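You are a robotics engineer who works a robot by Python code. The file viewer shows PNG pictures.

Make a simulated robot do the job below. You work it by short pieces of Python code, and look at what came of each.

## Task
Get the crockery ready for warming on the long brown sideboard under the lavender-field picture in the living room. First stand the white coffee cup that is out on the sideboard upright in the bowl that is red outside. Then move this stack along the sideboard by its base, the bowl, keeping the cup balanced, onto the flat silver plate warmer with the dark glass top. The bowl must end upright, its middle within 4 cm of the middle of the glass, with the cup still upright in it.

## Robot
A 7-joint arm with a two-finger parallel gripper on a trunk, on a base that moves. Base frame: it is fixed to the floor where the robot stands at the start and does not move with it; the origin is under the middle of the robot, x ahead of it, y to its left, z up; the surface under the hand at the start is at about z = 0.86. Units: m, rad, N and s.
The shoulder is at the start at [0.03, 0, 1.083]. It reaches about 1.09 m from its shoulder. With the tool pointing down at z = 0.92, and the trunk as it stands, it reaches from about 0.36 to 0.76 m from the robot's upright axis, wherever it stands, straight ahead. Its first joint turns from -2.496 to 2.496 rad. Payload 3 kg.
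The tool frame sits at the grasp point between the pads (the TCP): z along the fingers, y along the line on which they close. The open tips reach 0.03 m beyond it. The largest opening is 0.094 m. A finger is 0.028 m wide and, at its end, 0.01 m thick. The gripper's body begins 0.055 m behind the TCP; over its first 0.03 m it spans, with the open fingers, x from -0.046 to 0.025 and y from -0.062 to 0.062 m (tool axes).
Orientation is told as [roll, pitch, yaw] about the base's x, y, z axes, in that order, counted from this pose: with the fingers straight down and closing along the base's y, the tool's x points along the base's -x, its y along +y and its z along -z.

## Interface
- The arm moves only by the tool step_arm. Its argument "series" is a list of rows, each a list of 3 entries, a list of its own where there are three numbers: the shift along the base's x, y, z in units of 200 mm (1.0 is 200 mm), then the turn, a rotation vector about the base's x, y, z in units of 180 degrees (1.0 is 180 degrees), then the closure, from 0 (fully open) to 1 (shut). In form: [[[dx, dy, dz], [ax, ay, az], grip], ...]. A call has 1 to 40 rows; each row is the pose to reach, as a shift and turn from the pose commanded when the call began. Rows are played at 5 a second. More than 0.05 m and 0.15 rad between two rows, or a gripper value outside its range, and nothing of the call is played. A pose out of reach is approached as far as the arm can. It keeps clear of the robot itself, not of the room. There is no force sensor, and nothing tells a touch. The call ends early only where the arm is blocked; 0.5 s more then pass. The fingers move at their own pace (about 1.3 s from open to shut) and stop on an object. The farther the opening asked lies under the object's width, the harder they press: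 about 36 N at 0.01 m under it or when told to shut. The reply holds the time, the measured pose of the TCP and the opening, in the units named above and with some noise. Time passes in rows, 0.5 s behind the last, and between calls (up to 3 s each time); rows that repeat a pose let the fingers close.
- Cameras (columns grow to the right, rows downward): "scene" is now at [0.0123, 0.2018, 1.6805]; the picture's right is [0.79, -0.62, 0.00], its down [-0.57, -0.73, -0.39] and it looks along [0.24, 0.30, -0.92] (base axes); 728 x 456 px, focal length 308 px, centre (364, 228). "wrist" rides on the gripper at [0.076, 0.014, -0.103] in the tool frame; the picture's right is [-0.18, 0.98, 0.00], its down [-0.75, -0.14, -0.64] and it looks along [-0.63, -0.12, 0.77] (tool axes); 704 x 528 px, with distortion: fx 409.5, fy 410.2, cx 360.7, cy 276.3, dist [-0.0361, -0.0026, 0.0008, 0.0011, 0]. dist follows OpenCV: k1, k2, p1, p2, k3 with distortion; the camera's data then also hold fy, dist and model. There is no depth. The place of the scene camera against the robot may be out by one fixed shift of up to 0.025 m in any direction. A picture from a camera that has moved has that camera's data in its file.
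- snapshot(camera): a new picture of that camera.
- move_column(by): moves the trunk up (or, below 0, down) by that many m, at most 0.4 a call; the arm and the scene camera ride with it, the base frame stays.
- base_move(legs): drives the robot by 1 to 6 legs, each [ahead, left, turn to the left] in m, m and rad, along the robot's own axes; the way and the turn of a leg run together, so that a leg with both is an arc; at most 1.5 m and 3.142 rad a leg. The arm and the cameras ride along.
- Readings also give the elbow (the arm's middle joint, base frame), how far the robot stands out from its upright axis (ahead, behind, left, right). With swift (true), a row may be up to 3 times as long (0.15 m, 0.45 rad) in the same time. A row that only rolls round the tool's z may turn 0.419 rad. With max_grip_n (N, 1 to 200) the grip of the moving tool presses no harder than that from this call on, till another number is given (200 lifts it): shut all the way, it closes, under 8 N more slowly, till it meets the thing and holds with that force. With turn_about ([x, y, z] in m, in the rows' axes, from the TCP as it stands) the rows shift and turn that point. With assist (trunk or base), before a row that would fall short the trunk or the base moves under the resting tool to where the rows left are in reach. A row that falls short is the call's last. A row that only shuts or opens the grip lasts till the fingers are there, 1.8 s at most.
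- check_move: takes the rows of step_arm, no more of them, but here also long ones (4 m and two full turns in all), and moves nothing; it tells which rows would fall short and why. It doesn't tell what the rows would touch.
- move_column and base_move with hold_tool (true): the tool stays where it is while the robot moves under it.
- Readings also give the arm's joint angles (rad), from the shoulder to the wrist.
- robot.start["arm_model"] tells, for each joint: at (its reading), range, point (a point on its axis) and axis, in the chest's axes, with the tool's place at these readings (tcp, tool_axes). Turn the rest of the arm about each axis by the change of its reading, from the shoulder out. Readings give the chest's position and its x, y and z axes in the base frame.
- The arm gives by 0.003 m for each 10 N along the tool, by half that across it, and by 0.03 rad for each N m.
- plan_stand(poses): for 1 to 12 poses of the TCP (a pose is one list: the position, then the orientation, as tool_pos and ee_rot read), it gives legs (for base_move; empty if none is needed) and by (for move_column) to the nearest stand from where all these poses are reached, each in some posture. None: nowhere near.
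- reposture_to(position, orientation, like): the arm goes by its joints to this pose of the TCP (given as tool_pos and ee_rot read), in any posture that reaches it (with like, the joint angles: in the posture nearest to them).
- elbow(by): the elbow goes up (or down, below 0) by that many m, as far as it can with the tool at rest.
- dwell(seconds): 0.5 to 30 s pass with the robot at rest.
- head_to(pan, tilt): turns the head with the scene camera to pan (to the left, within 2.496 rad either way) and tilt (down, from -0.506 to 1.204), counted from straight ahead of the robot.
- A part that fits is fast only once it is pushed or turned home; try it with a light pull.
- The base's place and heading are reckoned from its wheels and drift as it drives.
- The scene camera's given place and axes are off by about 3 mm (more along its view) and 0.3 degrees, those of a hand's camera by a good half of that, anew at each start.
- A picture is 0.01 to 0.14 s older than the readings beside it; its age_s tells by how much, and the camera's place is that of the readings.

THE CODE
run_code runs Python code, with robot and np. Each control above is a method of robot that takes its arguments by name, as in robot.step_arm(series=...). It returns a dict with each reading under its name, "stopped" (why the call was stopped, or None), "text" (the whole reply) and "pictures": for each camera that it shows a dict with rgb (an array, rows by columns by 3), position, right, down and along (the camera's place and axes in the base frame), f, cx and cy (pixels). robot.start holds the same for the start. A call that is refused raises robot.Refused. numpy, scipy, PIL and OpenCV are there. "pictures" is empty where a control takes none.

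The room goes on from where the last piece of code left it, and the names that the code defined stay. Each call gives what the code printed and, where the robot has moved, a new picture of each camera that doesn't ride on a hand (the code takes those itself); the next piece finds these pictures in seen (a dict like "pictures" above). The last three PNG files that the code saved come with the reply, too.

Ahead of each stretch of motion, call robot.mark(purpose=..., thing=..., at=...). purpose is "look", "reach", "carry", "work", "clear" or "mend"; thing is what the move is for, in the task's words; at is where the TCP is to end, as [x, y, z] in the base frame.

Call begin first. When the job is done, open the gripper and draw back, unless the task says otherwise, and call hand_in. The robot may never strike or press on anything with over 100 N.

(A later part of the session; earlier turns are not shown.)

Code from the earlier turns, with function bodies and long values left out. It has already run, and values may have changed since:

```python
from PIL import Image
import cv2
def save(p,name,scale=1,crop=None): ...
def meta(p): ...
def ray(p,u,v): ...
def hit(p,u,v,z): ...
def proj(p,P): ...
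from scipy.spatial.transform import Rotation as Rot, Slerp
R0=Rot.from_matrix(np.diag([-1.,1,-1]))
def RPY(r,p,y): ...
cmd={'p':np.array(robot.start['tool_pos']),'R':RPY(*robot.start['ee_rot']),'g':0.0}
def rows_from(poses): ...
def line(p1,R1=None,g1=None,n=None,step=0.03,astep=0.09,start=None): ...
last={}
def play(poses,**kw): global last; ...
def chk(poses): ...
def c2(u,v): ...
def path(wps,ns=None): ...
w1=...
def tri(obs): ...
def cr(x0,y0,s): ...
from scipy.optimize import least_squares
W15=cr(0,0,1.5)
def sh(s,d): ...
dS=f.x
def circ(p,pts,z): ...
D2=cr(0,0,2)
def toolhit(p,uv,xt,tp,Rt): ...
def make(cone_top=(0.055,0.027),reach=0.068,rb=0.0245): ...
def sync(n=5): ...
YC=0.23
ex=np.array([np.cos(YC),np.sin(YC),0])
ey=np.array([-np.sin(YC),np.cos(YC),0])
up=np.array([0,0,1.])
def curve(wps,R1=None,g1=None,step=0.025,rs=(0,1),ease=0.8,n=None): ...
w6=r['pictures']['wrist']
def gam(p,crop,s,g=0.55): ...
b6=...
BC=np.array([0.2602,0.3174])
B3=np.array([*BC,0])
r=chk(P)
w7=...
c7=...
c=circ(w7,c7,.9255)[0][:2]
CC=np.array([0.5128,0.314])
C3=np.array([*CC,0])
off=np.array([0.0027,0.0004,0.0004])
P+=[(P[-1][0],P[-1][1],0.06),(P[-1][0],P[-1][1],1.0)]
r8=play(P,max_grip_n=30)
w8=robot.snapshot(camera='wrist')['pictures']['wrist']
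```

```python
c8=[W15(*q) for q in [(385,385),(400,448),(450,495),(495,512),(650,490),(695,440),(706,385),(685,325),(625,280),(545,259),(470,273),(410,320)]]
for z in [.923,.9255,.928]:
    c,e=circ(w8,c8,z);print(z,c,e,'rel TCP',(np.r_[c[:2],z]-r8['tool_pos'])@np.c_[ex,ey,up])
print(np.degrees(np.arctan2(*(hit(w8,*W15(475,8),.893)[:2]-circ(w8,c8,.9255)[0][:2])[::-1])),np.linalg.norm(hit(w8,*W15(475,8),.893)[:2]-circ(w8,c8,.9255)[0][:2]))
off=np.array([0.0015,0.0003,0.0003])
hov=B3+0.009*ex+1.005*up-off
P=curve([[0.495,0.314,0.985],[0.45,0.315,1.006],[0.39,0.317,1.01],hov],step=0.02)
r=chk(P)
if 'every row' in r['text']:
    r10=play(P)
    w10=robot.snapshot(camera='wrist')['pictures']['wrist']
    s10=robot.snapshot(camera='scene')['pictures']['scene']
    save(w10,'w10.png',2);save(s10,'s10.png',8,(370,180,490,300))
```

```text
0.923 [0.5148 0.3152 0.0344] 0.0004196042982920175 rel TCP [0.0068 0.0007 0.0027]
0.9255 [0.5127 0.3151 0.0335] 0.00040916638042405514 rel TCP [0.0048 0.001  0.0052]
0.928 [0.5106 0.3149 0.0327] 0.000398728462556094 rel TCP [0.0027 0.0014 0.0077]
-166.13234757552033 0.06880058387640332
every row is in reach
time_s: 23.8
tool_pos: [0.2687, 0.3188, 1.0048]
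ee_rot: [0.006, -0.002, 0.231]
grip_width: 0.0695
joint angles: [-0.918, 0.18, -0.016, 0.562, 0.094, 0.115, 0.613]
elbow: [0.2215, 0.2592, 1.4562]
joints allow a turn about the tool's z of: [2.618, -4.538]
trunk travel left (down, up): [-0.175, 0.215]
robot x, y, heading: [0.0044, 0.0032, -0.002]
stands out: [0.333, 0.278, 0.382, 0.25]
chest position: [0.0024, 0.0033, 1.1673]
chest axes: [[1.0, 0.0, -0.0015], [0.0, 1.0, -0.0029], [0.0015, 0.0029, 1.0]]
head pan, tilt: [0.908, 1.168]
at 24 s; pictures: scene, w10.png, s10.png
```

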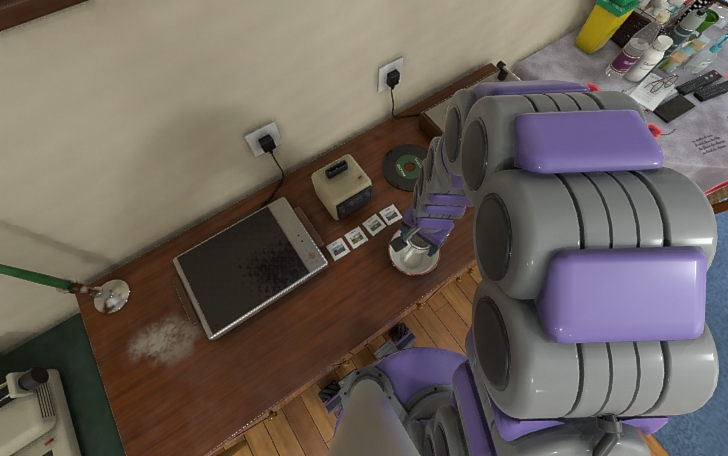

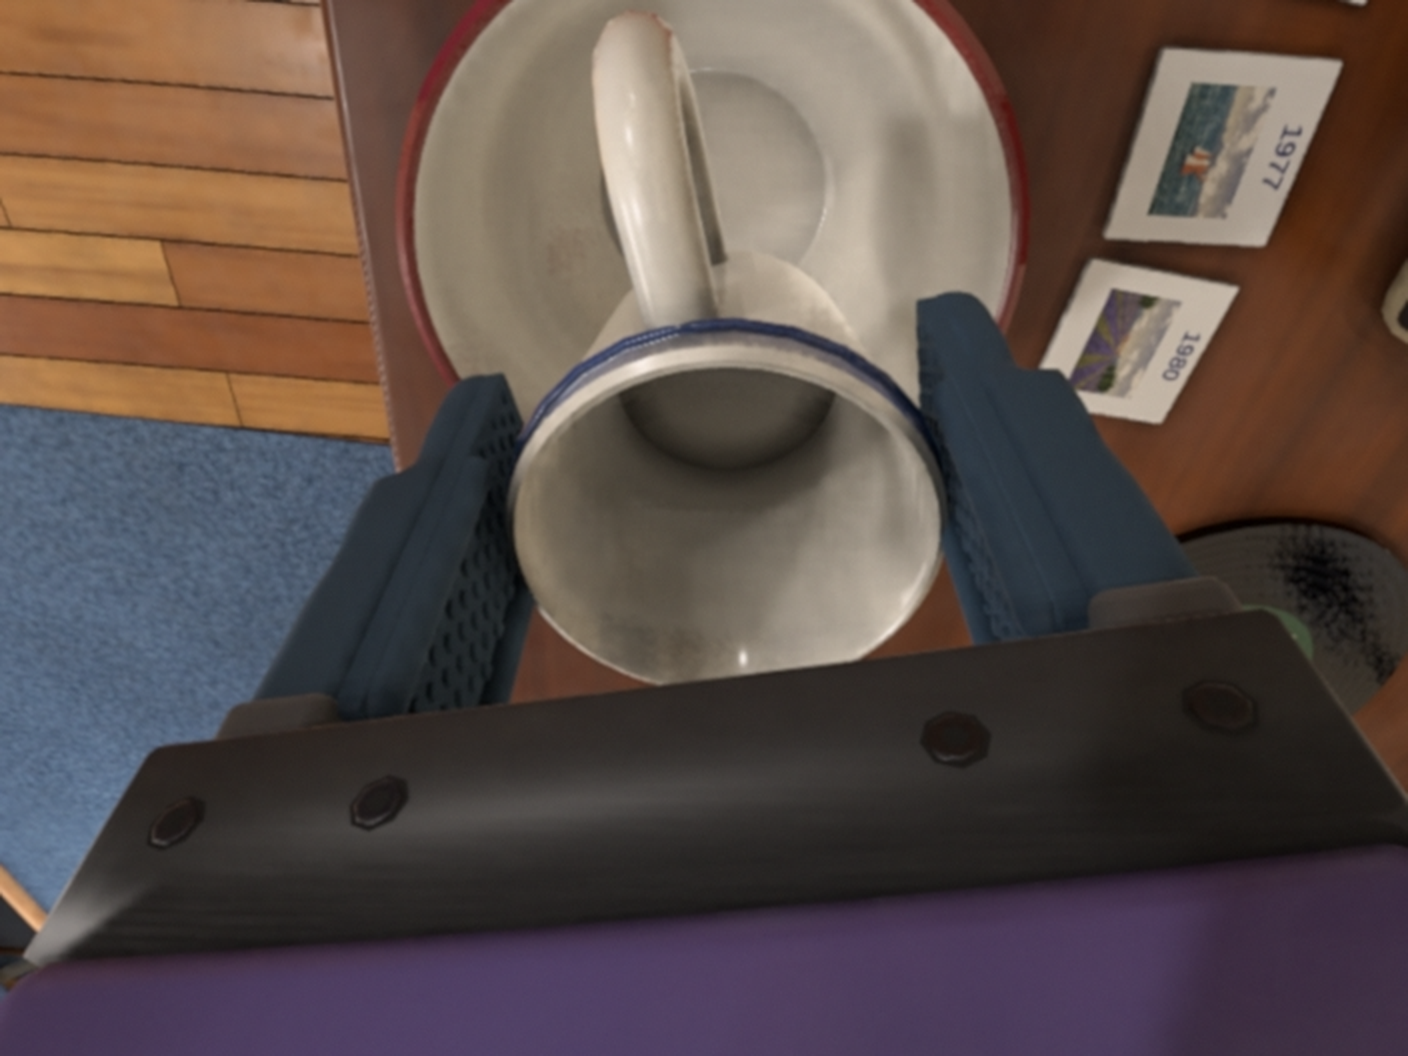

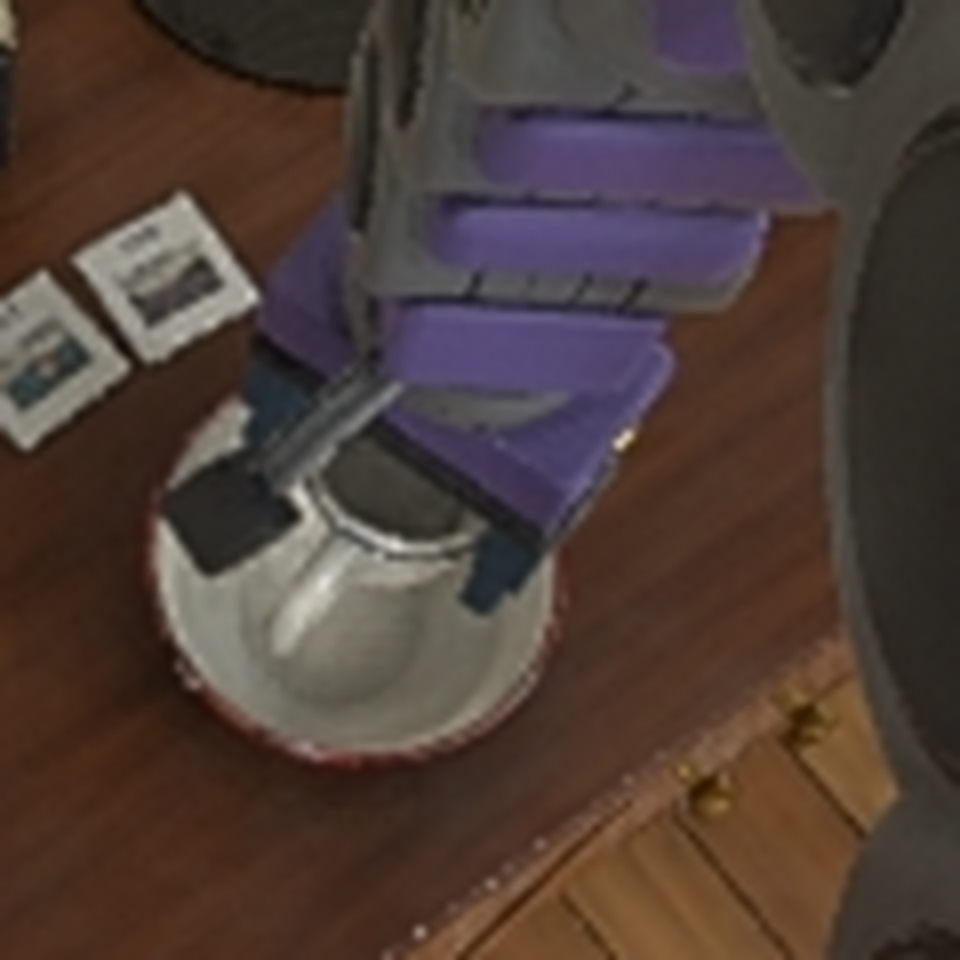

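```python
b10=[D2(*q) for q in [(472,0),(420,95),(396,210),(408,300),(445,375),(1005,345),(1027,260),(1028,190),(1005,90),(950,0)]]
for z in [.932,.934,.936]: print(z,circ(w10,b10,z),circ(w6,b6,z)[0])
def enh(p,crop,s,lo,hi):
    g=cv2.GaussianBlur(p['rgb'].astype(float).mean(2),(0,0),1.0);g=np.clip((g-lo)/(hi-lo),0,1)*255
    im=Image.fromarray(g.astype(np.uint8)).crop(crop);return im.resize((im.width*s,im.height*s),Image.LANCZOS).convert('RGB')
from PIL import ImageDraw
def drawc(im,p,crop,s,c,r,z,col):
    a=np.linspace(0,2*np.pi,60);uv=proj(p,np.c_[c[0]+r*np.cos(a),c[1]+r*np.sin(a),z+0*a]);d=ImageDraw.Draw(im)
    for u,v in uv: x,y=(u+.5-crop[0])*s,(v+.5-crop[1])*s;d.ellipse([x-1.5,y-1.5,x+1.5,y+1.5],fill=col)
for nm,p,crop,s,lo,hi in [('a',w6,(200,0,520,240),4,130,230),('b',w1,(0,50,220,260),5,110,200)]:
    im=enh(p,crop,s,lo,hi)
    drawc(im,p,crop,s,BC,.0315,.8695,'red');drawc(im,p,crop,s,BC,.055,.897,'blue');drawc(im,p,crop,s,BC,.064,.934,'green');im.save(nm+'.png')
```

```text
0.932 (array([0.2612, 0.3173, 0.0686]), np.float64(0.0004210331844033765)) [0.2607 0.3173 0.0686]
0.934 (array([0.2604, 0.3173, 0.0679]), np.float64(0.0004162676701486704)) [0.26   0.3173 0.0679]
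0.936 (array([0.2596, 0.3173, 0.0671]), np.float64(0.000411502155893965)) [0.2594 0.3172 0.0672]
at 24 s; pictures: a.png, b.png
```

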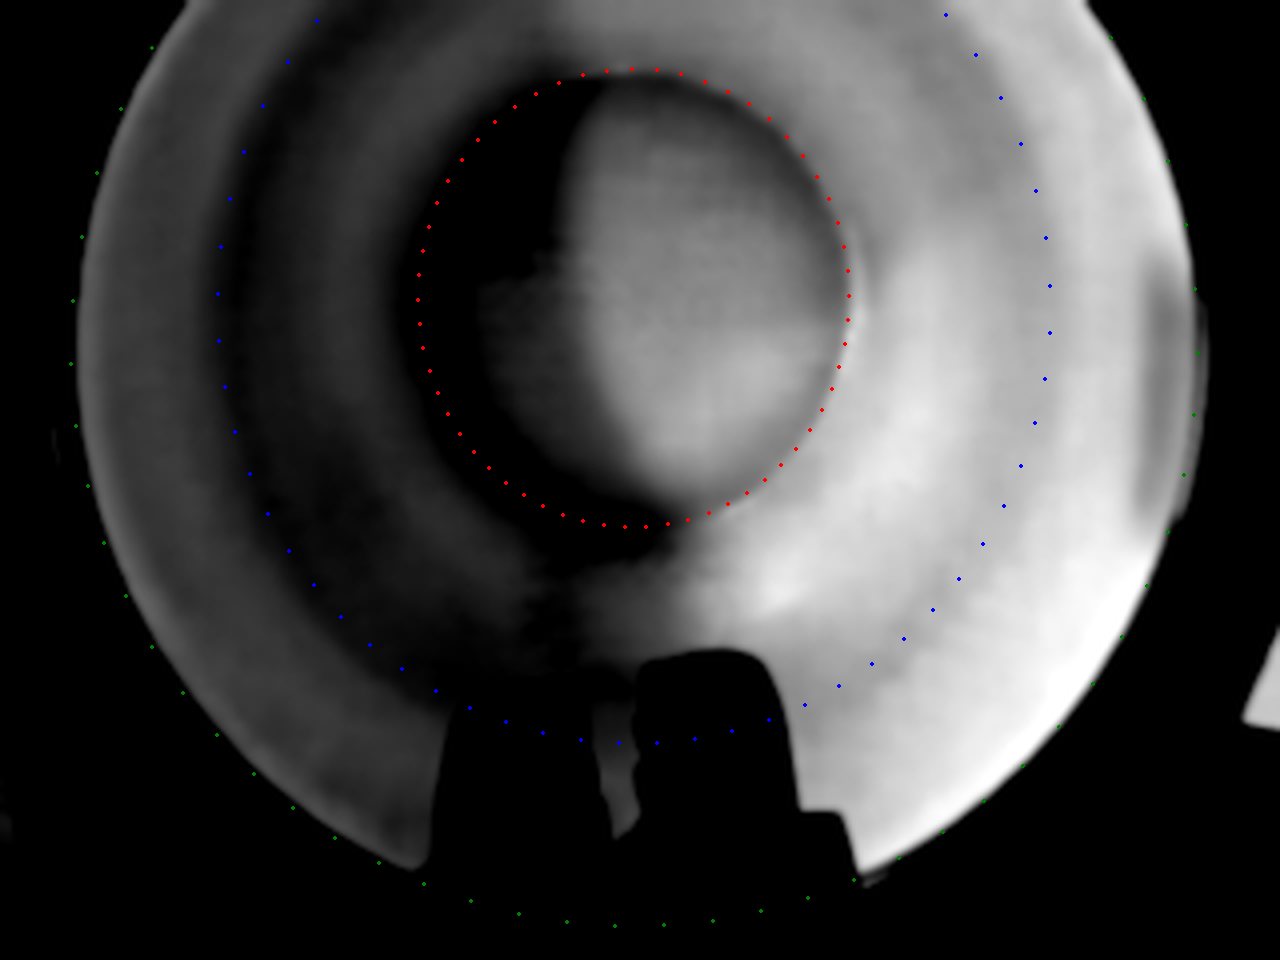

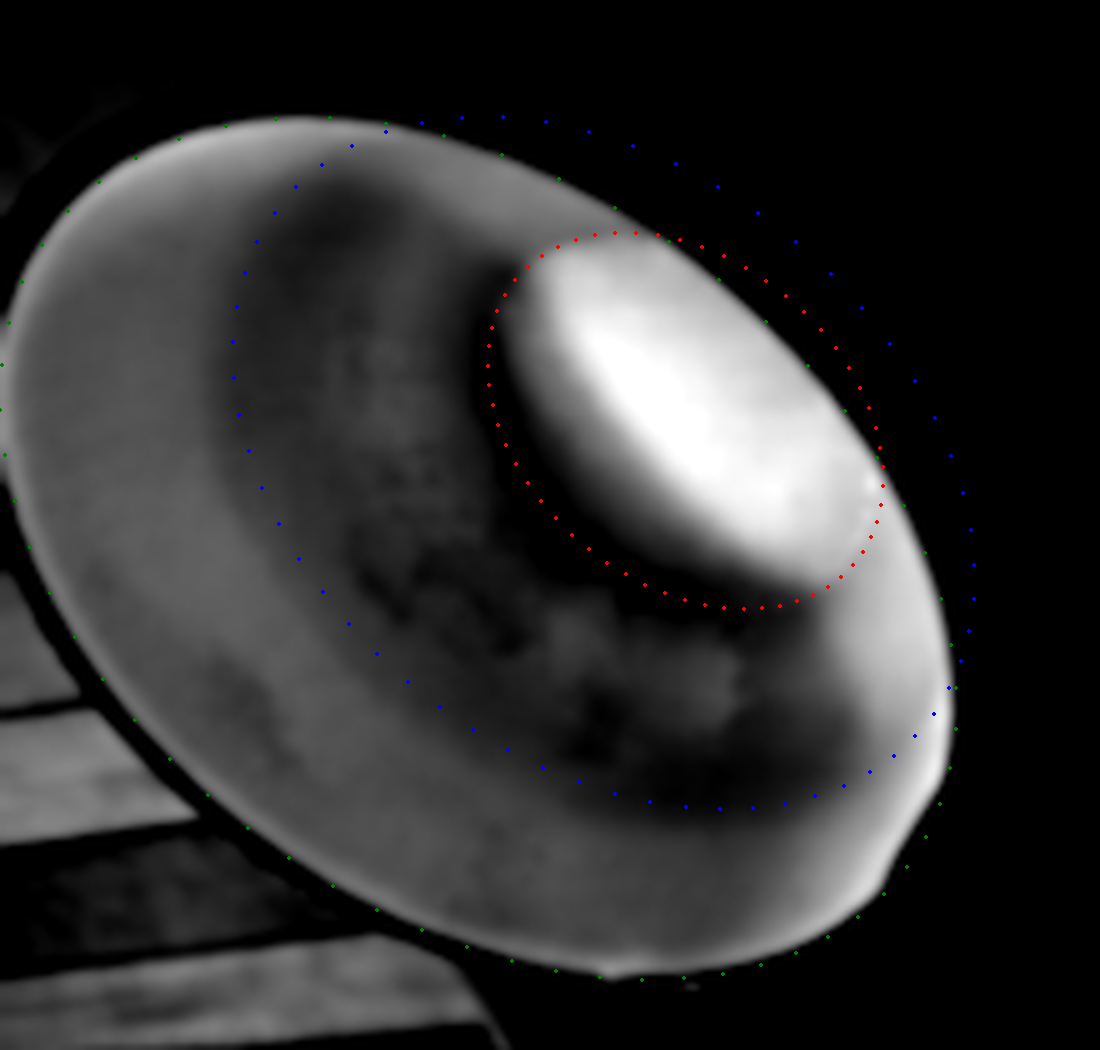

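```python
off=np.array([0.0015,0.0002,0.0004])
RP=Rot.from_rotvec(np.radians(4)*ey)*RPY(0,0,YC)
tgt=B3+0.008*ex+0.929*up-off
P=line(tgt+0.018*up,RP,n=5);P+=line(tgt,n=4,start=P[-1])
robot.mark(purpose='carry',thing='white coffee cup',at=[float(v) for v in tgt+off])
r11=play(P)
w11=robot.snapshot(camera='wrist')['pictures']['wrist']
s11=robot.snapshot(camera='scene')['pictures']['scene']
save(w11,'w11.png',2);save(s11,'s11.png',8,(370,180,490,300))
```

```text
time_s: 25.9
tool_pos: [0.2669, 0.3183, 0.9289]
ee_rot: [0.008, 0.071, 0.231]
grip_width: 0.0695
joint angles: [-0.902, 0.255, 0.023, 0.548, 0.075, 0.079, 0.567]
elbow: [0.2634, 0.2827, 1.388]
joints allow a turn about the tool's z of: [3.142, -4.538]
trunk travel left (down, up): [-0.175, 0.215]
robot x, y, heading: [0.0044, 0.0032, -0.002]
stands out: [0.347, 0.278, 0.384, 0.25]
chest position: [0.0025, 0.0035, 1.1673]
chest axes: [[1.0, 0.0, -0.0015], [0.0, 1.0, -0.003], [0.0015, 0.003, 1.0]]
head pan, tilt: [0.908, 1.168]
at 26 s; pictures: scene, w11.png, s11.png
```

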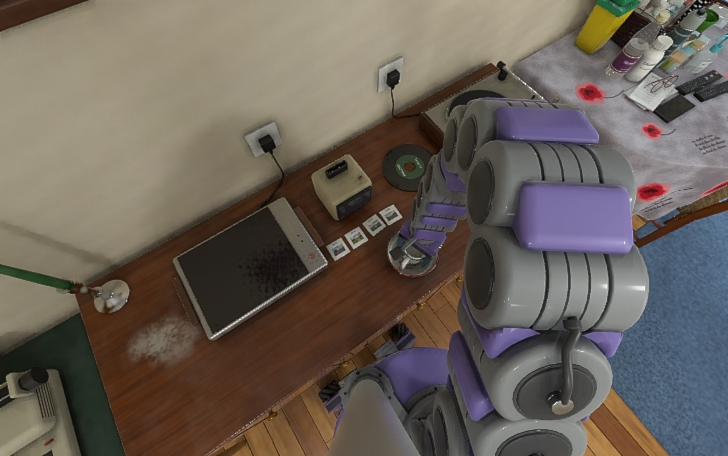

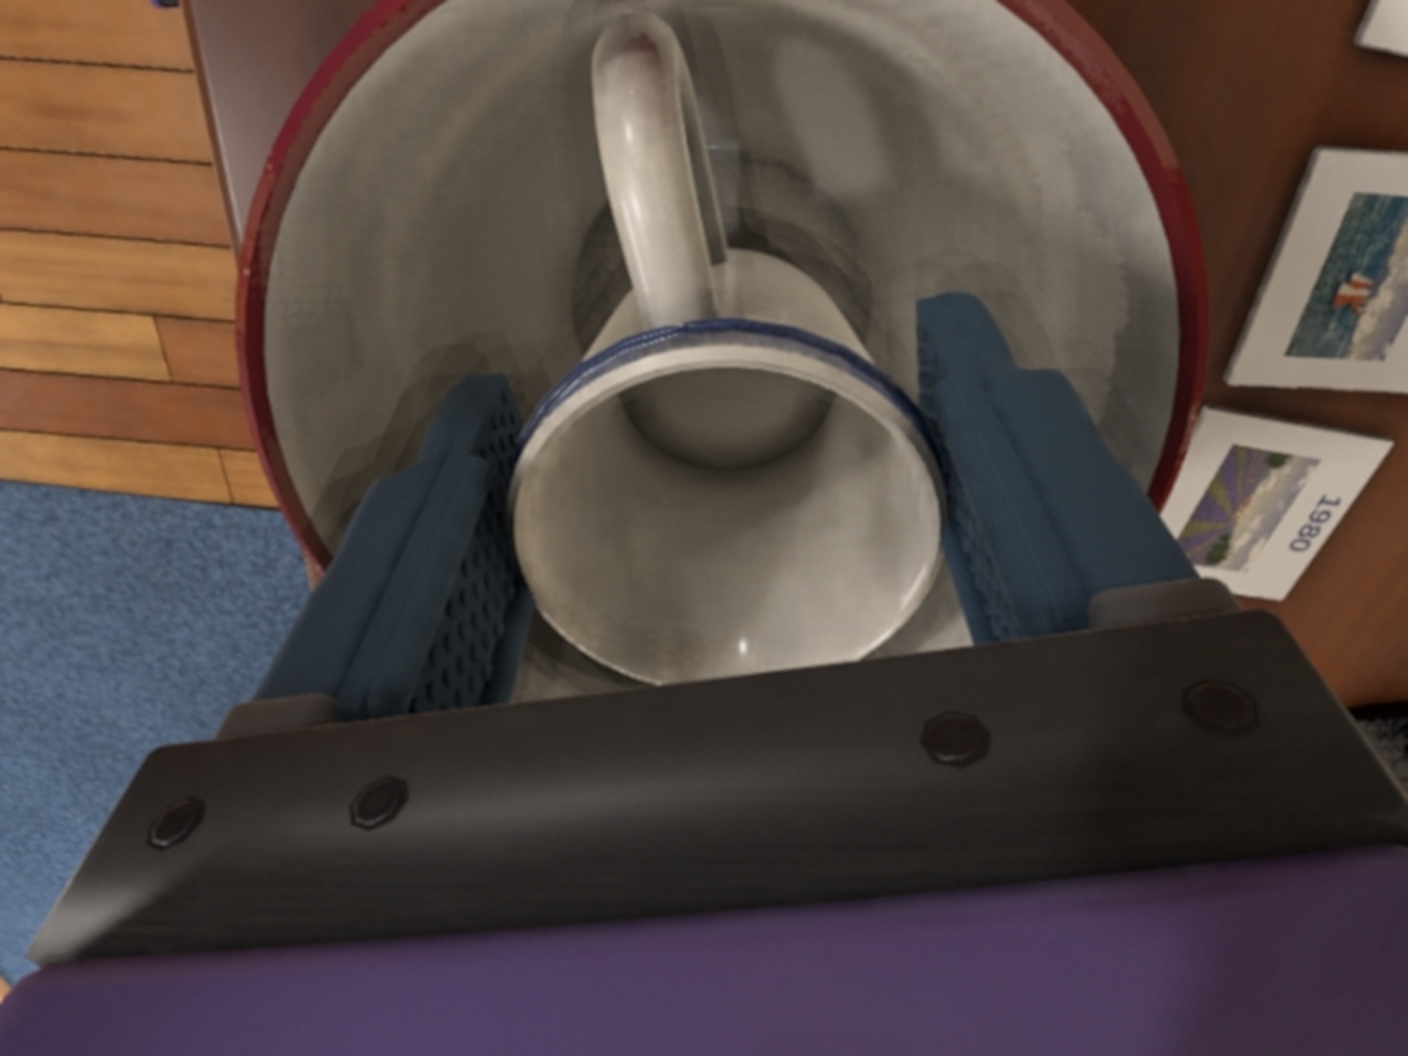

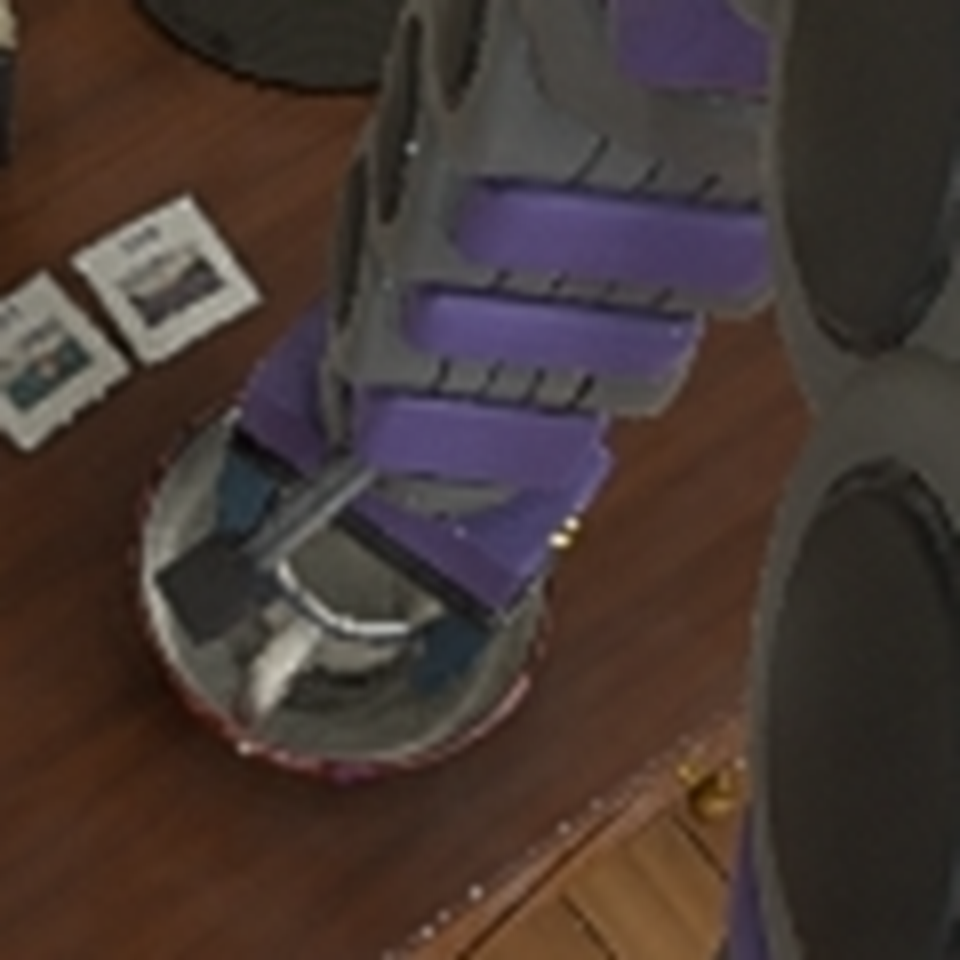

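```python
def circ3(p,pts,R,c0,fixn=False):
    o=np.array(p['position']);D=np.array([ray(p,*q) for q in pts])
    def res(x):
        n=np.array([x[3],x[4],1.]) if not fixn else up.copy();n/=np.linalg.norm(n)
        t=((x[:3]-o)@n)/(D@n);X=o+D*t[:,None];return np.linalg.norm(X-x[:3],axis=1)-R
    f=least_squares(res,np.r_[c0,0,0]);return f.x,np.std(f.fun)
bi=[D2(*q) for q in [(440,3),(360,85),(295,185),(265,290),(266,380),(290,480),(330,565),(1148,495),(1175,400),(1178,300),(1150,190),(1085,80),(1005,3)]]
bo=[D2(*q) for q in [(378,3),(315,80),(262,180),(236,300),(243,400),(275,500),(310,562),(1162,510),(1195,425),(1209,320),(1190,205),(1140,95),(1068,3)]]
for z in [.932,.934,.936]: print(z,circ(w11,bi,z),circ(w11,bo,z))
print(circ3(w11,bi,.064,[.26,.317,.934]))
G8=cr(370,180,8)
for s,pts in [(s10,[(148,550),(158,630),(210,710),(290,757),(380,768),(470,745),(540,670),(563,600),(185,440)]),(s11,[(138,560),(150,645),(200,725),(280,772),(370,780),(455,752),(525,690),(550,610),(175,450)])]:
    print(circ(sh(s,dS),[G8(*q) for q in pts],.934))
for a in [(1207,408),(1392,441),(1282,599),(1228,384),(1316,147)]: print(hit(w11,*D2(*a),.8675))
for a in [(1092,259),(1239,286),(1161,424),(1104,238),(1163,47)]: print(hit(w10,*D2(*a),.8675))
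```

```text
0.932 (array([0.2581, 0.3176, 0.0658]), np.float64(0.00027645920390830756)) (array([0.2578, 0.3176, 0.0693]), np.float64(0.00016041883185343125))
0.934 (array([0.257 , 0.3175, 0.0646]), np.float64(0.00027125281588743935)) (array([0.2566, 0.3175, 0.068 ]), np.float64(0.00015739776157371396))
0.936 (array([0.2558, 0.3175, 0.0633]), np.float64(0.00026604642786656296)) (array([0.2555, 0.3175, 0.0666]), np.float64(0.0001543766912939879))
(array([ 0.2558,  0.3178,  0.9348, -0.041 ,  0.0089]), np.float64(0.00015544418505026165))
(array([0.2565, 0.3145, 0.0673]), np.float64(0.0006021527175236762))
(array([0.2509, 0.314 , 0.0669]), np.float64(0.0008963994937334682))
[0.2741 0.4301 0.8675]
[0.2799 0.4787 0.8675]
[0.3286 0.4731 0.8675]
[0.268  0.4326 0.8675]
[0.2184 0.4306 0.8675]
[0.2736 0.4306 0.8675]
[0.2791 0.4792 0.8675]
[0.3284 0.4735 0.8675]
[0.2673 0.4322 0.8675]
[0.2178 0.4313 0.8675]
at 26 s; pictures: none, as the robot has not moved
```

```python
robot.mark(purpose='clear',thing='white coffee cup',at=[0.27,0.32,0.985])
g=1-0.0765/0.094
r12=play([(cmd['p'],cmd['R'],g)])
w12=robot.snapshot(camera='wrist')['pictures']['wrist']
save(w12,'w12.png',2)
```

```text
time_s: 26.5
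tool_pos: [0.2671, 0.3185, 0.9284]
ee_rot: [0.006, 0.072, 0.231]
grip_width: 0.0765
joint angles: [-0.902, 0.255, 0.021, 0.546, 0.077, 0.08, 0.569]
elbow: [0.2647, 0.2848, 1.3862]
joints allow a turn about the tool's z of: [3.142, -4.538]
trunk travel left (down, up): [-0.175, 0.215]
robot x, y, heading: [0.0044, 0.0032, -0.002]
stands out: [0.348, 0.278, 0.385, 0.25]
chest position: [0.0024, 0.0034, 1.1673]
chest axes: [[1.0, 0.0, -0.0015], [0.0, 1.0, -0.003], [0.0015, 0.003, 1.0]]
head pan, tilt: [0.908, 1.168]
at 27 s; pictures: scene, w12.png
```

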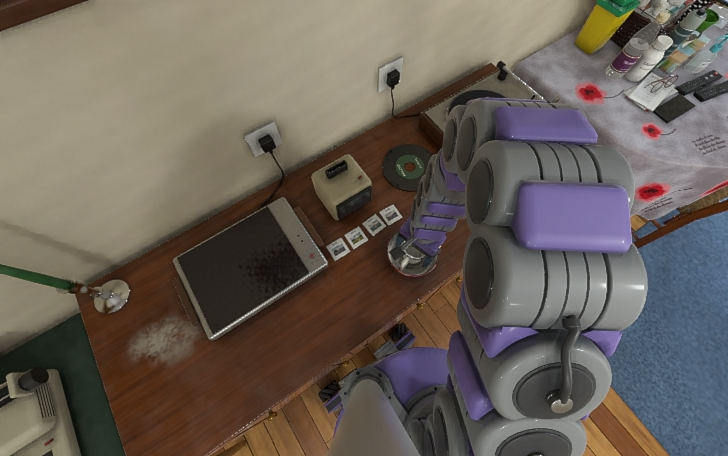

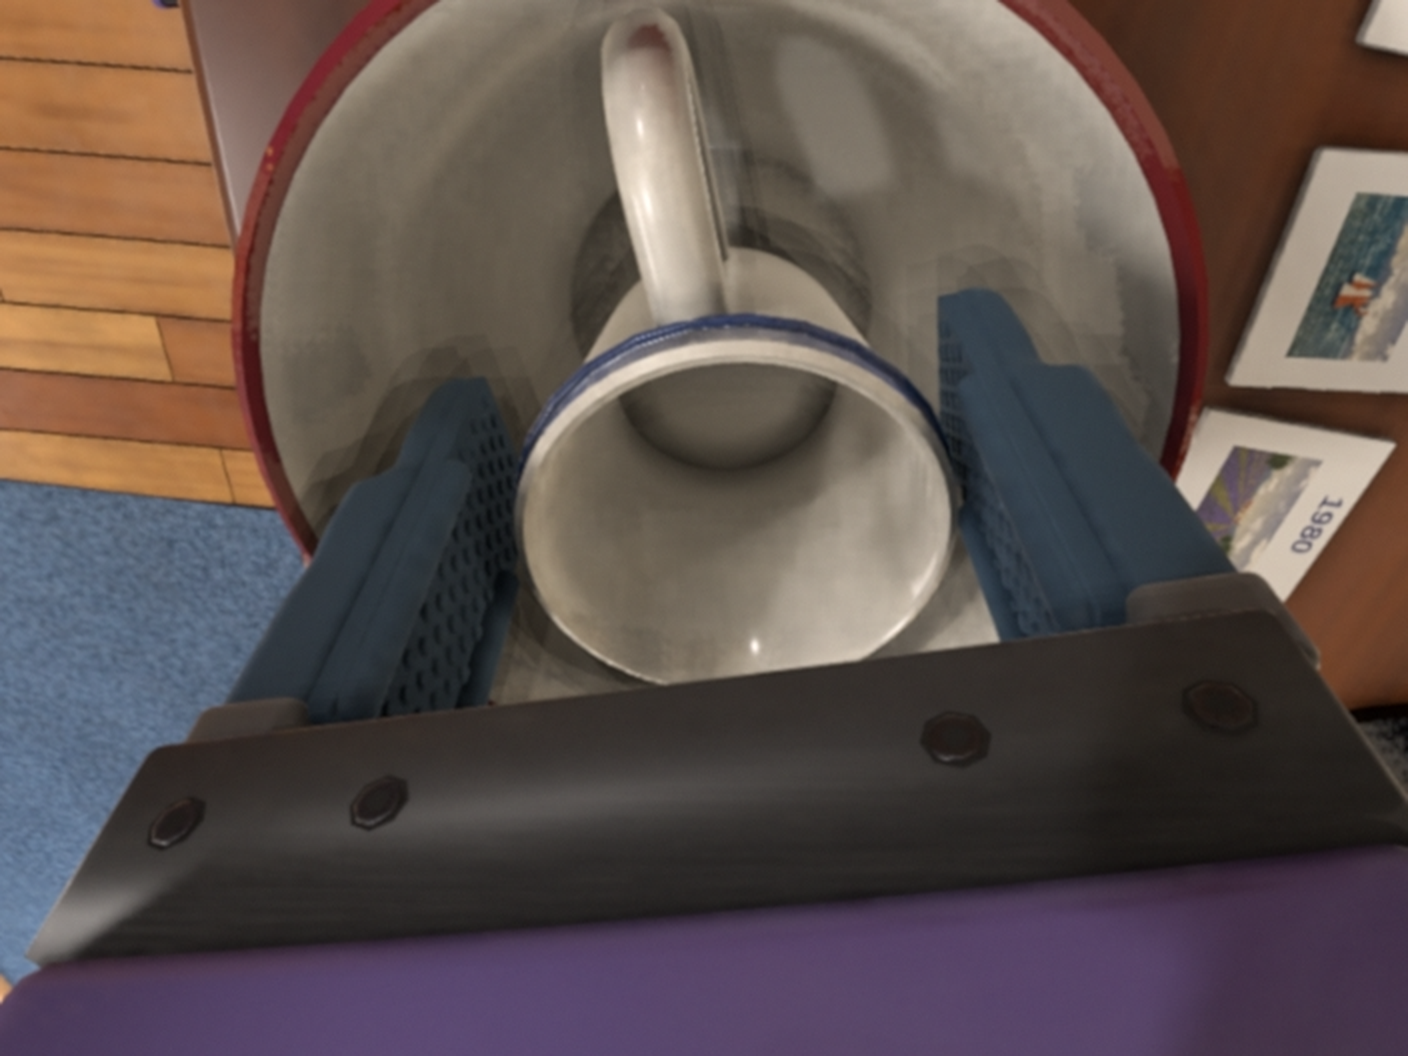

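```python
tz=(cmd['R']*R0).as_matrix()[:,2]
r13=play(line(cmd['p']-0.052*tz+0.0007*ey,n=5))
w13=robot.snapshot(camera='wrist')['pictures']['wrist']
s13=robot.snapshot(camera='scene')['pictures']['scene']
save(w13,'w13.png',2);save(s13,'s13.png',8,(370,180,490,300))
```

```text
time_s: 28.0
tool_pos: [0.2707, 0.3202, 0.982]
ee_rot: [0.006, 0.071, 0.231]
grip_width: 0.0765
joint angles: [-0.895, 0.209, 0.012, 0.545, 0.084, 0.127, 0.572]
elbow: [0.251, 0.2684, 1.437]
joints allow a turn about the tool's z of: [3.142, -4.363]
trunk travel left (down, up): [-0.175, 0.215]
robot x, y, heading: [0.0044, 0.0032, -0.002]
stands out: [0.351, 0.278, 0.386, 0.25]
chest position: [0.0024, 0.0034, 1.1673]
chest axes: [[1.0, 0.0, -0.0015], [0.0, 1.0, -0.003], [0.0015, 0.003, 1.0]]
head pan, tilt: [0.908, 1.168]
at 28 s; pictures: scene, w13.png, s13.png
```

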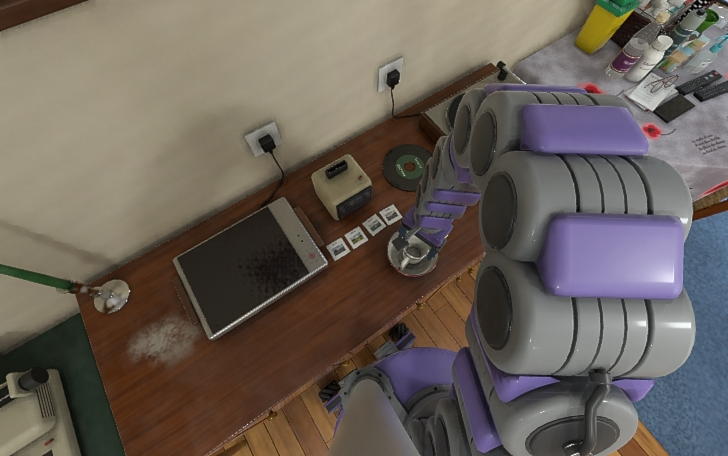

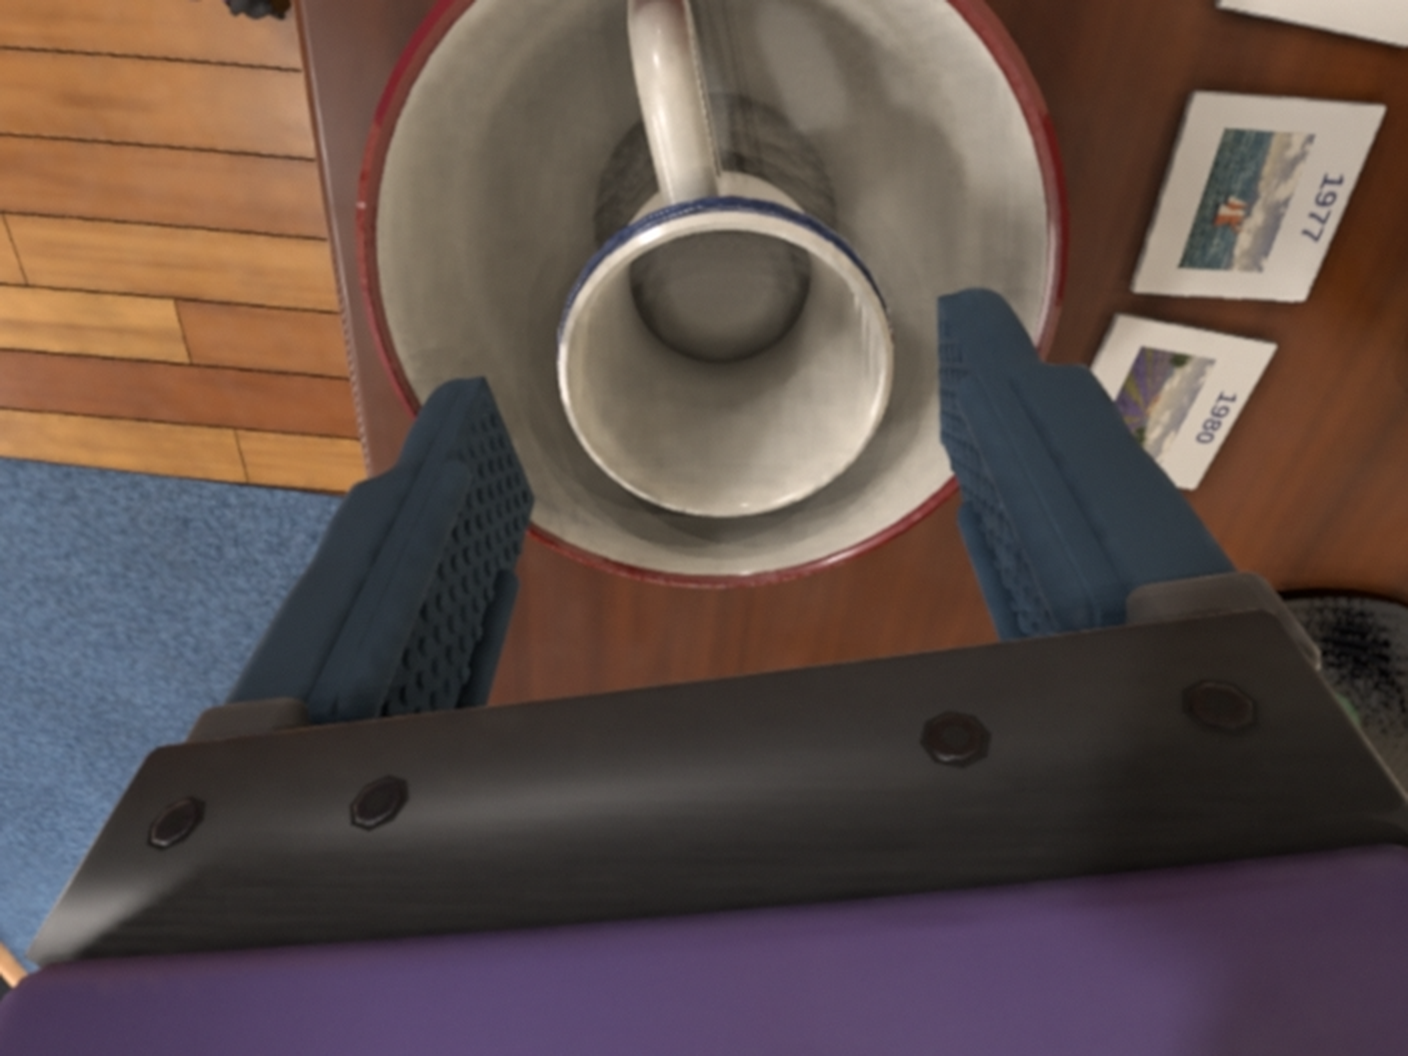

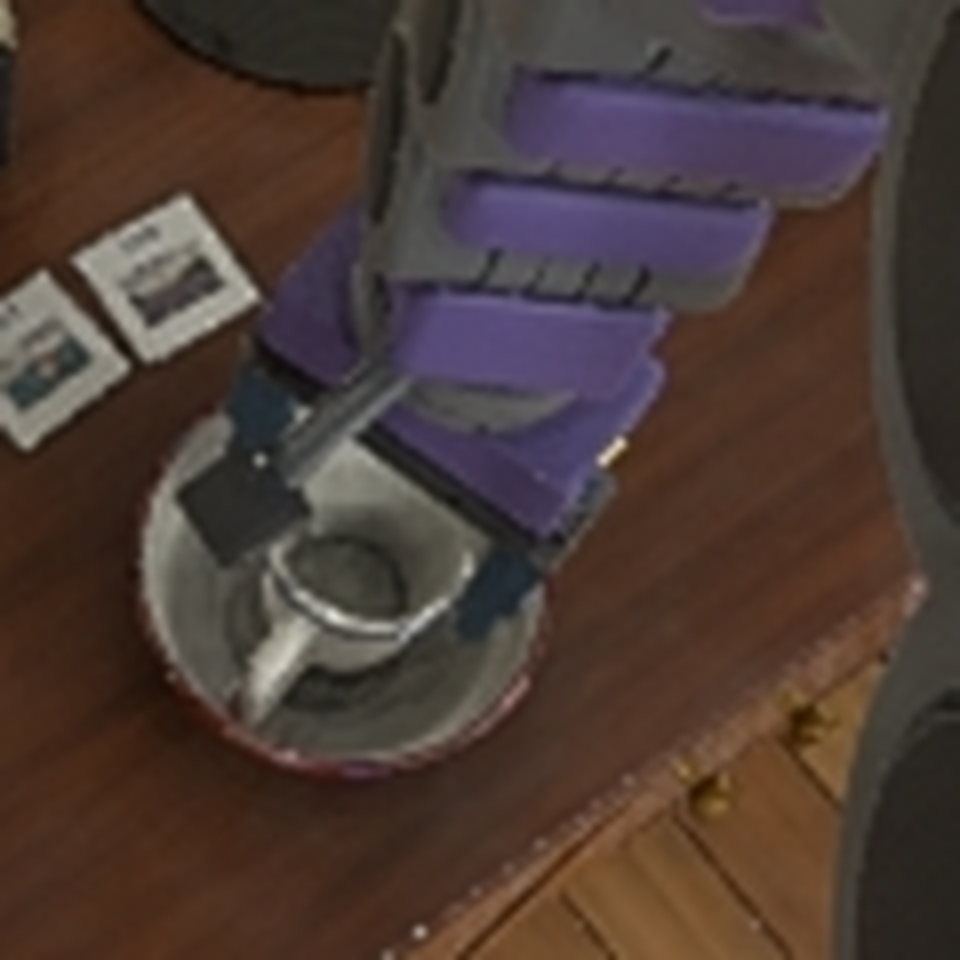

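```python
def cupfit(p,rimpts,flpts,c0,Rr=.0343,Rf=.0208,H=.056):
    o=np.array(p['position']);D=np.array([ray(p,*q) for q in rimpts]);F=np.array([ray(p,*q) for q in flpts])
    def rr(D,c,n,R):
        t=((c-o)@n)/(D@n);return np.linalg.norm(o+D*t[:,None]-c,axis=1)-R
    def res(x):
        n=np.array([x[3],x[4],1.]);n/=np.linalg.norm(n)
        return np.r_[rr(D,x[:3],n,Rr),rr(F,x[:3]-H*n,n,Rf)]
    f=least_squares(res,np.r_[c0,0,0]);return f.x,np.degrees(np.arctan([f.x[3:]@ex[:2],f.x[3:]@ey[:2]])),np.std(f.fun)
f7=[D2(*q) for q in [(665,368),(690,402),(740,418),(790,402),(818,358)]]
print('upright ref',cupfit(w7,c7,f7,[.513,.314,.925]))
f10=[D2(*q) for q in [(621,398),(655,445),(728,470),(800,445),(834,398)]]
c10=[(q[0],q[1]) for q in c8]
print('held ref',cupfit(w10,c10,f10,[.27,.32,1.01]),'in bowl held',cupfit(w11,c10,f10,[.27,.32,.93]))
c13=[D2(*q) for q in [(558,365),(577,435),(635,495),(725,518),(815,495),(875,430),(893,355),(872,285),(810,230),(728,210),(645,230),(582,285)]]
f13=[D2(*q) for q in [(631,270),(645,320),(680,352),(722,362),(765,350),(798,318),(811,265)]]
print('now',cupfit(w13,c13,f13,[.27,.32,.93]))
b13=[D2(*q) for q in [(437,3),(385,90),(357,210),(368,320),(410,415),(535,540),(620,577),(720,589),(830,568),(900,535),(955,495),(1047,355),(1068,250),(1055,130),(1020,55),(983,3)]]
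for z in [.932,.934,.936]: print(z,circ(w13,b13,z))
print(circ3(w13,b13,.0679,[.26,.317,.934]))
print(circ3(w6,b6,.0679,[.26,.317,.934]))
```

```text
upright ref (array([ 0.5137,  0.3141,  0.9238, -0.0502, -0.0034]), array([-2.8434,  0.4633]), np.float64(0.0006943722483814767))
held ref (array([ 0.2752,  0.32  ,  1.0072, -0.0345, -0.0173]), array([-2.1493, -0.5125]), np.float64(0.0008514586642638983)) in bowl held (array([ 0.2734,  0.3193,  0.9312,  0.0332, -0.0041]), array([ 1.7972, -0.6637]), np.float64(0.0008521992729962987))
now (array([0.2707, 0.3212, 0.934 , 0.0312, 0.0251]), array([2.0674, 0.9932]), np.float64(0.0010065166618311318))
0.932 (array([0.2572, 0.3176, 0.0685]), np.float64(0.00020408768835768684))
0.934 (array([0.2565, 0.3176, 0.0677]), np.float64(0.00020149938539817724))
0.936 (array([0.2558, 0.3177, 0.0668]), np.float64(0.0001989110824386601))
(array([ 0.2565,  0.3177,  0.9333, -0.0072,  0.0038]), np.float64(0.00019270021170722694))
(array([ 0.2595,  0.3176,  0.9337, -0.0219,  0.0149]), np.float64(0.0002630067490215418))
at 28 s; pictures: none, as the robot has not moved
```

```python
BC=np.array([0.2565,0.3177]);B3=np.array([*BC,0])
al=np.radians(128);er=np.array([np.cos(al),np.sin(al),0]);et=np.array([np.sin(al),-np.cos(al),0])
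RB=Rot.from_rotvec(-np.radians(12)*et)*RPY(0,0,al-np.pi/2)
tzB=(RB*R0).as_matrix()[:,2];print(tzB,tzB@er)
off=np.array([0.0008,-0.0002,0.0002])
GB=B3+0.063*er+0.924*up
pre=GB-0.058*tzB
g20=1-0.020/0.094
P=curve([(cmd['p']+pre)/2+0.004*up,pre-off],RB,g20,n=8,rs=(0,0.95))
GL=np.array([-0.115,0.567,0])
rest=path([(pre,RB),(GB,),(GB+0.06*up,),(GB+(GL-B3)*.25+.07*up,),(GB+(GL-B3)*.5+.07*up,),(GB+(GL-B3)*.75+.07*up,),(GB+GL-B3+.065*up,),(GB+GL-B3+.038*up,),(GB+GL-B3+.038*up-.08*tzB,)],ns=[1,2,2,2,2,2,2,2,2])[1:]
r=chk(P+rest)
if 'every row' in r['text']:
    robot.mark(purpose='reach',thing='bowl that is red outside',at=[float(v) for v in GB])
    r14=play(P,max_grip_n=200)
    w14=robot.snapshot(camera='wrist')['pictures']['wrist']
    s14=robot.snapshot(camera='scene')['pictures']['scene']
    save(w14,'w14.png',2);save(s14,'s14.png',8,(360,170,480,290))
```

```text
[ 0.128  -0.1638 -0.9781] -0.20791169081775937
would fall short: row 14, 15, 16, 17, 18, 19, 20, 21, 22, 23, 24 (row 14: the arm would meet the robot's body; short by 0.036 m and 0.0 rad; another posture of the arm reaches the last pose; with assist the robot looks for a place from which the rows are in reach)
at 28 s; pictures: scene
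```

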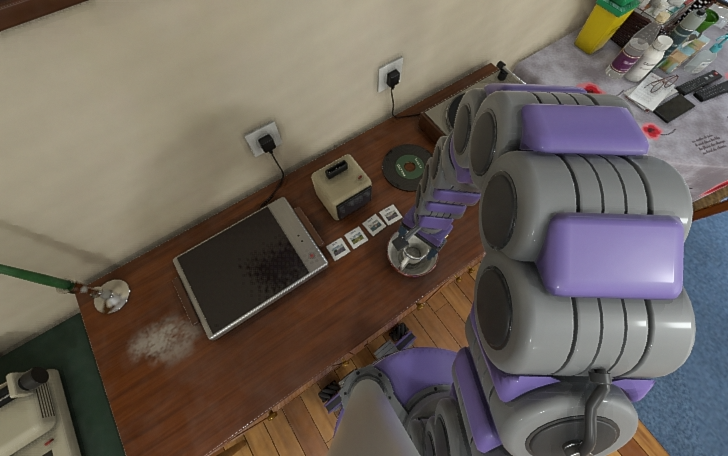

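```python
def grasp(adeg,tilt=12):
    al=np.radians(adeg);er=np.array([np.cos(al),np.sin(al),0]);et=np.array([np.sin(al),-np.cos(al),0])
    RB=Rot.from_rotvec(-np.radians(tilt)*et)*RPY(0,0,al-np.pi/2);tzB=(RB*R0).as_matrix()[:,2]
    return er,et,RB,tzB,B3+0.063*er+0.924*up
def test(adeg,cs,aend=None):
    er,et,RB,tzB,GB=grasp(adeg);pre=GB-.058*tzB
    W=[(pre,RB),(GB,RB)]
    for i,(x,y,h) in enumerate(cs):
        a=adeg if aend is None else adeg+(aend-adeg)*min(1,(i)/(len(cs)-2))
        e,_,R,tz_,G=grasp(a);W.append((G-B3+np.array([x,y,h]),R))
    W.append((W[-1][0]-.08*tz_,R))
    r=robot.check_move(series=rows_from(path(W,ns=[2]*len(W))));print(adeg,aend,r['text'][:260])
straight=[(.2565,.3177,.04),(.19,.36,.06),(.12,.41,.065),(.03,.47,.065),(-.05,.52,.065),(-.115,.567,.06),(-.115,.567,.038)]
bulge=[(.2565,.3177,.04),(.21,.385,.055),(.14,.44,.065),(.04,.51,.065),(-.05,.55,.062),(-.115,.567,.058),(-.115,.567,.038)]
for a in [103,115,128]:
    test(a,straight);test(a,bulge)
```

```text
103 None would fall short: row 20 (row 20: the arm would meet the robot's body; short by 0.007 m and 0.0 rad; the last pose is in reach with the trunk moved by 0.05 m; with assist the robot looks for a place from which the rows are in reach)
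103 None would fall short: row 20 (row 20: the arm would meet the robot's body; short by 0.006 m and 0.0 rad; the last pose is in reach with the trunk moved by 0.05 m; with assist the robot looks for a place from which the rows are in reach)
115 None would fall short: row 10, 11, 12, 13, 14, 15, 16, 17, 18, 19, 20 (row 10: the arm would meet the robot's body; short by 0.041 m and 0.0 rad; the last pose is in reach with the trunk moved by 0.05 m; with assist the robot looks for a place from which the rows a
115 None would fall short: row 20 (row 20: the arm would meet the robot's body; short by 0.009 m and 0.0 rad; the last pose is in reach with the trunk moved by 0.05 m; with assist the robot looks for a place from which the rows are in reach)
128 None would fall short: row 8, 9, 10, 11, 12, 13, 14, 15, 16, 17, 18, 19, 20 (row 8: the arm would meet the robot's body; short by 0.01 m and 0.0 rad; another posture of the arm reaches the last pose; with assist the robot looks for a place from which the rows are i
128 None would fall short: row 10, 11, 12, 13, 14, 15, 16, 17, 18, 19, 20 (row 10: the arm would meet the robot's body; short by 0.01 m and 0.0 rad; another posture of the arm reaches the last pose; with assist the robot looks for a place from which the rows are in rea
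at 28 s; pictures: scene
```

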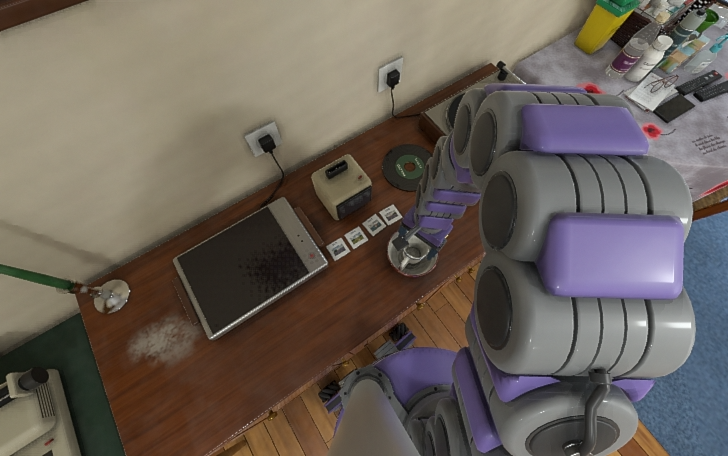

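```python
def test2(adeg,cs,angs,wd=(0,0,0)):
    er,et,RB,tzB,GB=grasp(adeg);pre=GB-.058*tzB
    W=[(pre,RB),(GB,RB)]
    for (x,y,h),a in zip(cs,angs):
        e,_,R,tz_,G=grasp(a);W.append((G-B3+np.array([x,y,h]),R))
    W.append((W[-1][0]-.06*tz_,R));W.append((W[-1][0]+wd,R))
    r=robot.check_move(series=rows_from(path(W,ns=[3]*len(W))));print(adeg,angs,r['text'][:150])
for cs in (straight,bulge):
  for a,angs in [(120,[120,112,104,96,90,90,90]),(120,[118,105,95,85,80,80,80]),(115,[115,108,100,95,90,90,90]),(125,[122,110,98,88,80,75,75]),(110,[110,105,100,95,90,90,90])]:
    test2(a,cs,angs,wd=np.array([.06,0,.04]))
```

```text
120 [120, 112, 104, 96, 90, 90, 90] every row is in reach
120 [118, 105, 95, 85, 80, 80, 80] every row is in reach
115 [115, 108, 100, 95, 90, 90, 90] every row is in reach
125 [122, 110, 98, 88, 80, 75, 75] every row is in reach
110 [110, 105, 100, 95, 90, 90, 90] every row is in reach
120 [120, 112, 104, 96, 90, 90, 90] every row is in reach
120 [118, 105, 95, 85, 80, 80, 80] every row is in reach
115 [115, 108, 100, 95, 90, 90, 90] every row is in reach
125 [122, 110, 98, 88, 80, 75, 75] every row is in reach
110 [110, 105, 100, 95, 90, 90, 90] every row is in reach
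at 28 s; pictures: scene
```

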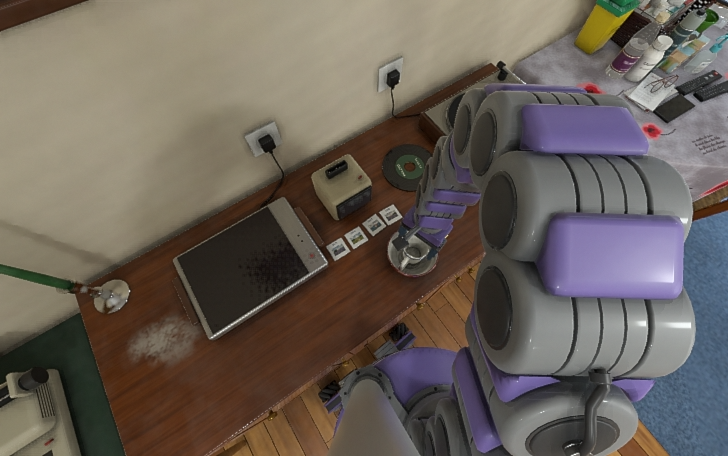

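```python
er,et,RB,tzB,GB=grasp(120)
pre=GB-0.056*tzB
g18=1-0.018/0.094
P=curve([(cmd['p']+pre)/2+0.004*up,pre-off],RB,g18,n=7,rs=(0,0.95))
r=chk(P)
if 'every row' in r['text']:
    robot.mark(purpose='reach',thing='bowl that is red outside',at=[float(v) for v in GB])
    r14=play(P,max_grip_n=200)
    w14=robot.snapshot(camera='wrist')['pictures']['wrist']
    s14=robot.snapshot(camera='scene')['pictures']['scene']
    save(w14,'w14.png',2);save(s14,'s14.png',8,(360,170,480,290));print(pre)
```

```text
every row is in reach
time_s: 30.4
tool_pos: [0.2203, 0.3851, 0.9798]
ee_rot: [-0.204, 0.001, 0.528]
grip_width: 0.0183
joint angles: [-1.124, 0.239, -0.147, 0.49, 0.136, 0.195, 0.658]
elbow: [0.1328, 0.3529, 1.419]
joints allow a turn about the tool's z of: [1.571, -4.189]
trunk travel left (down, up): [-0.175, 0.215]
robot x, y, heading: [0.0044, 0.0032, -0.002]
stands out: [0.278, 0.278, 0.482, 0.25]
chest position: [0.0008, 0.005, 1.1675]
chest axes: [[1.0, 0.0, -0.001], [0.0, 1.0, -0.0037], [0.001, 0.0037, 1.0]]
head pan, tilt: [0.908, 1.168]
[0.2192 0.3823 0.9788]
at 30 s; pictures: scene, w14.png, s14.png
```

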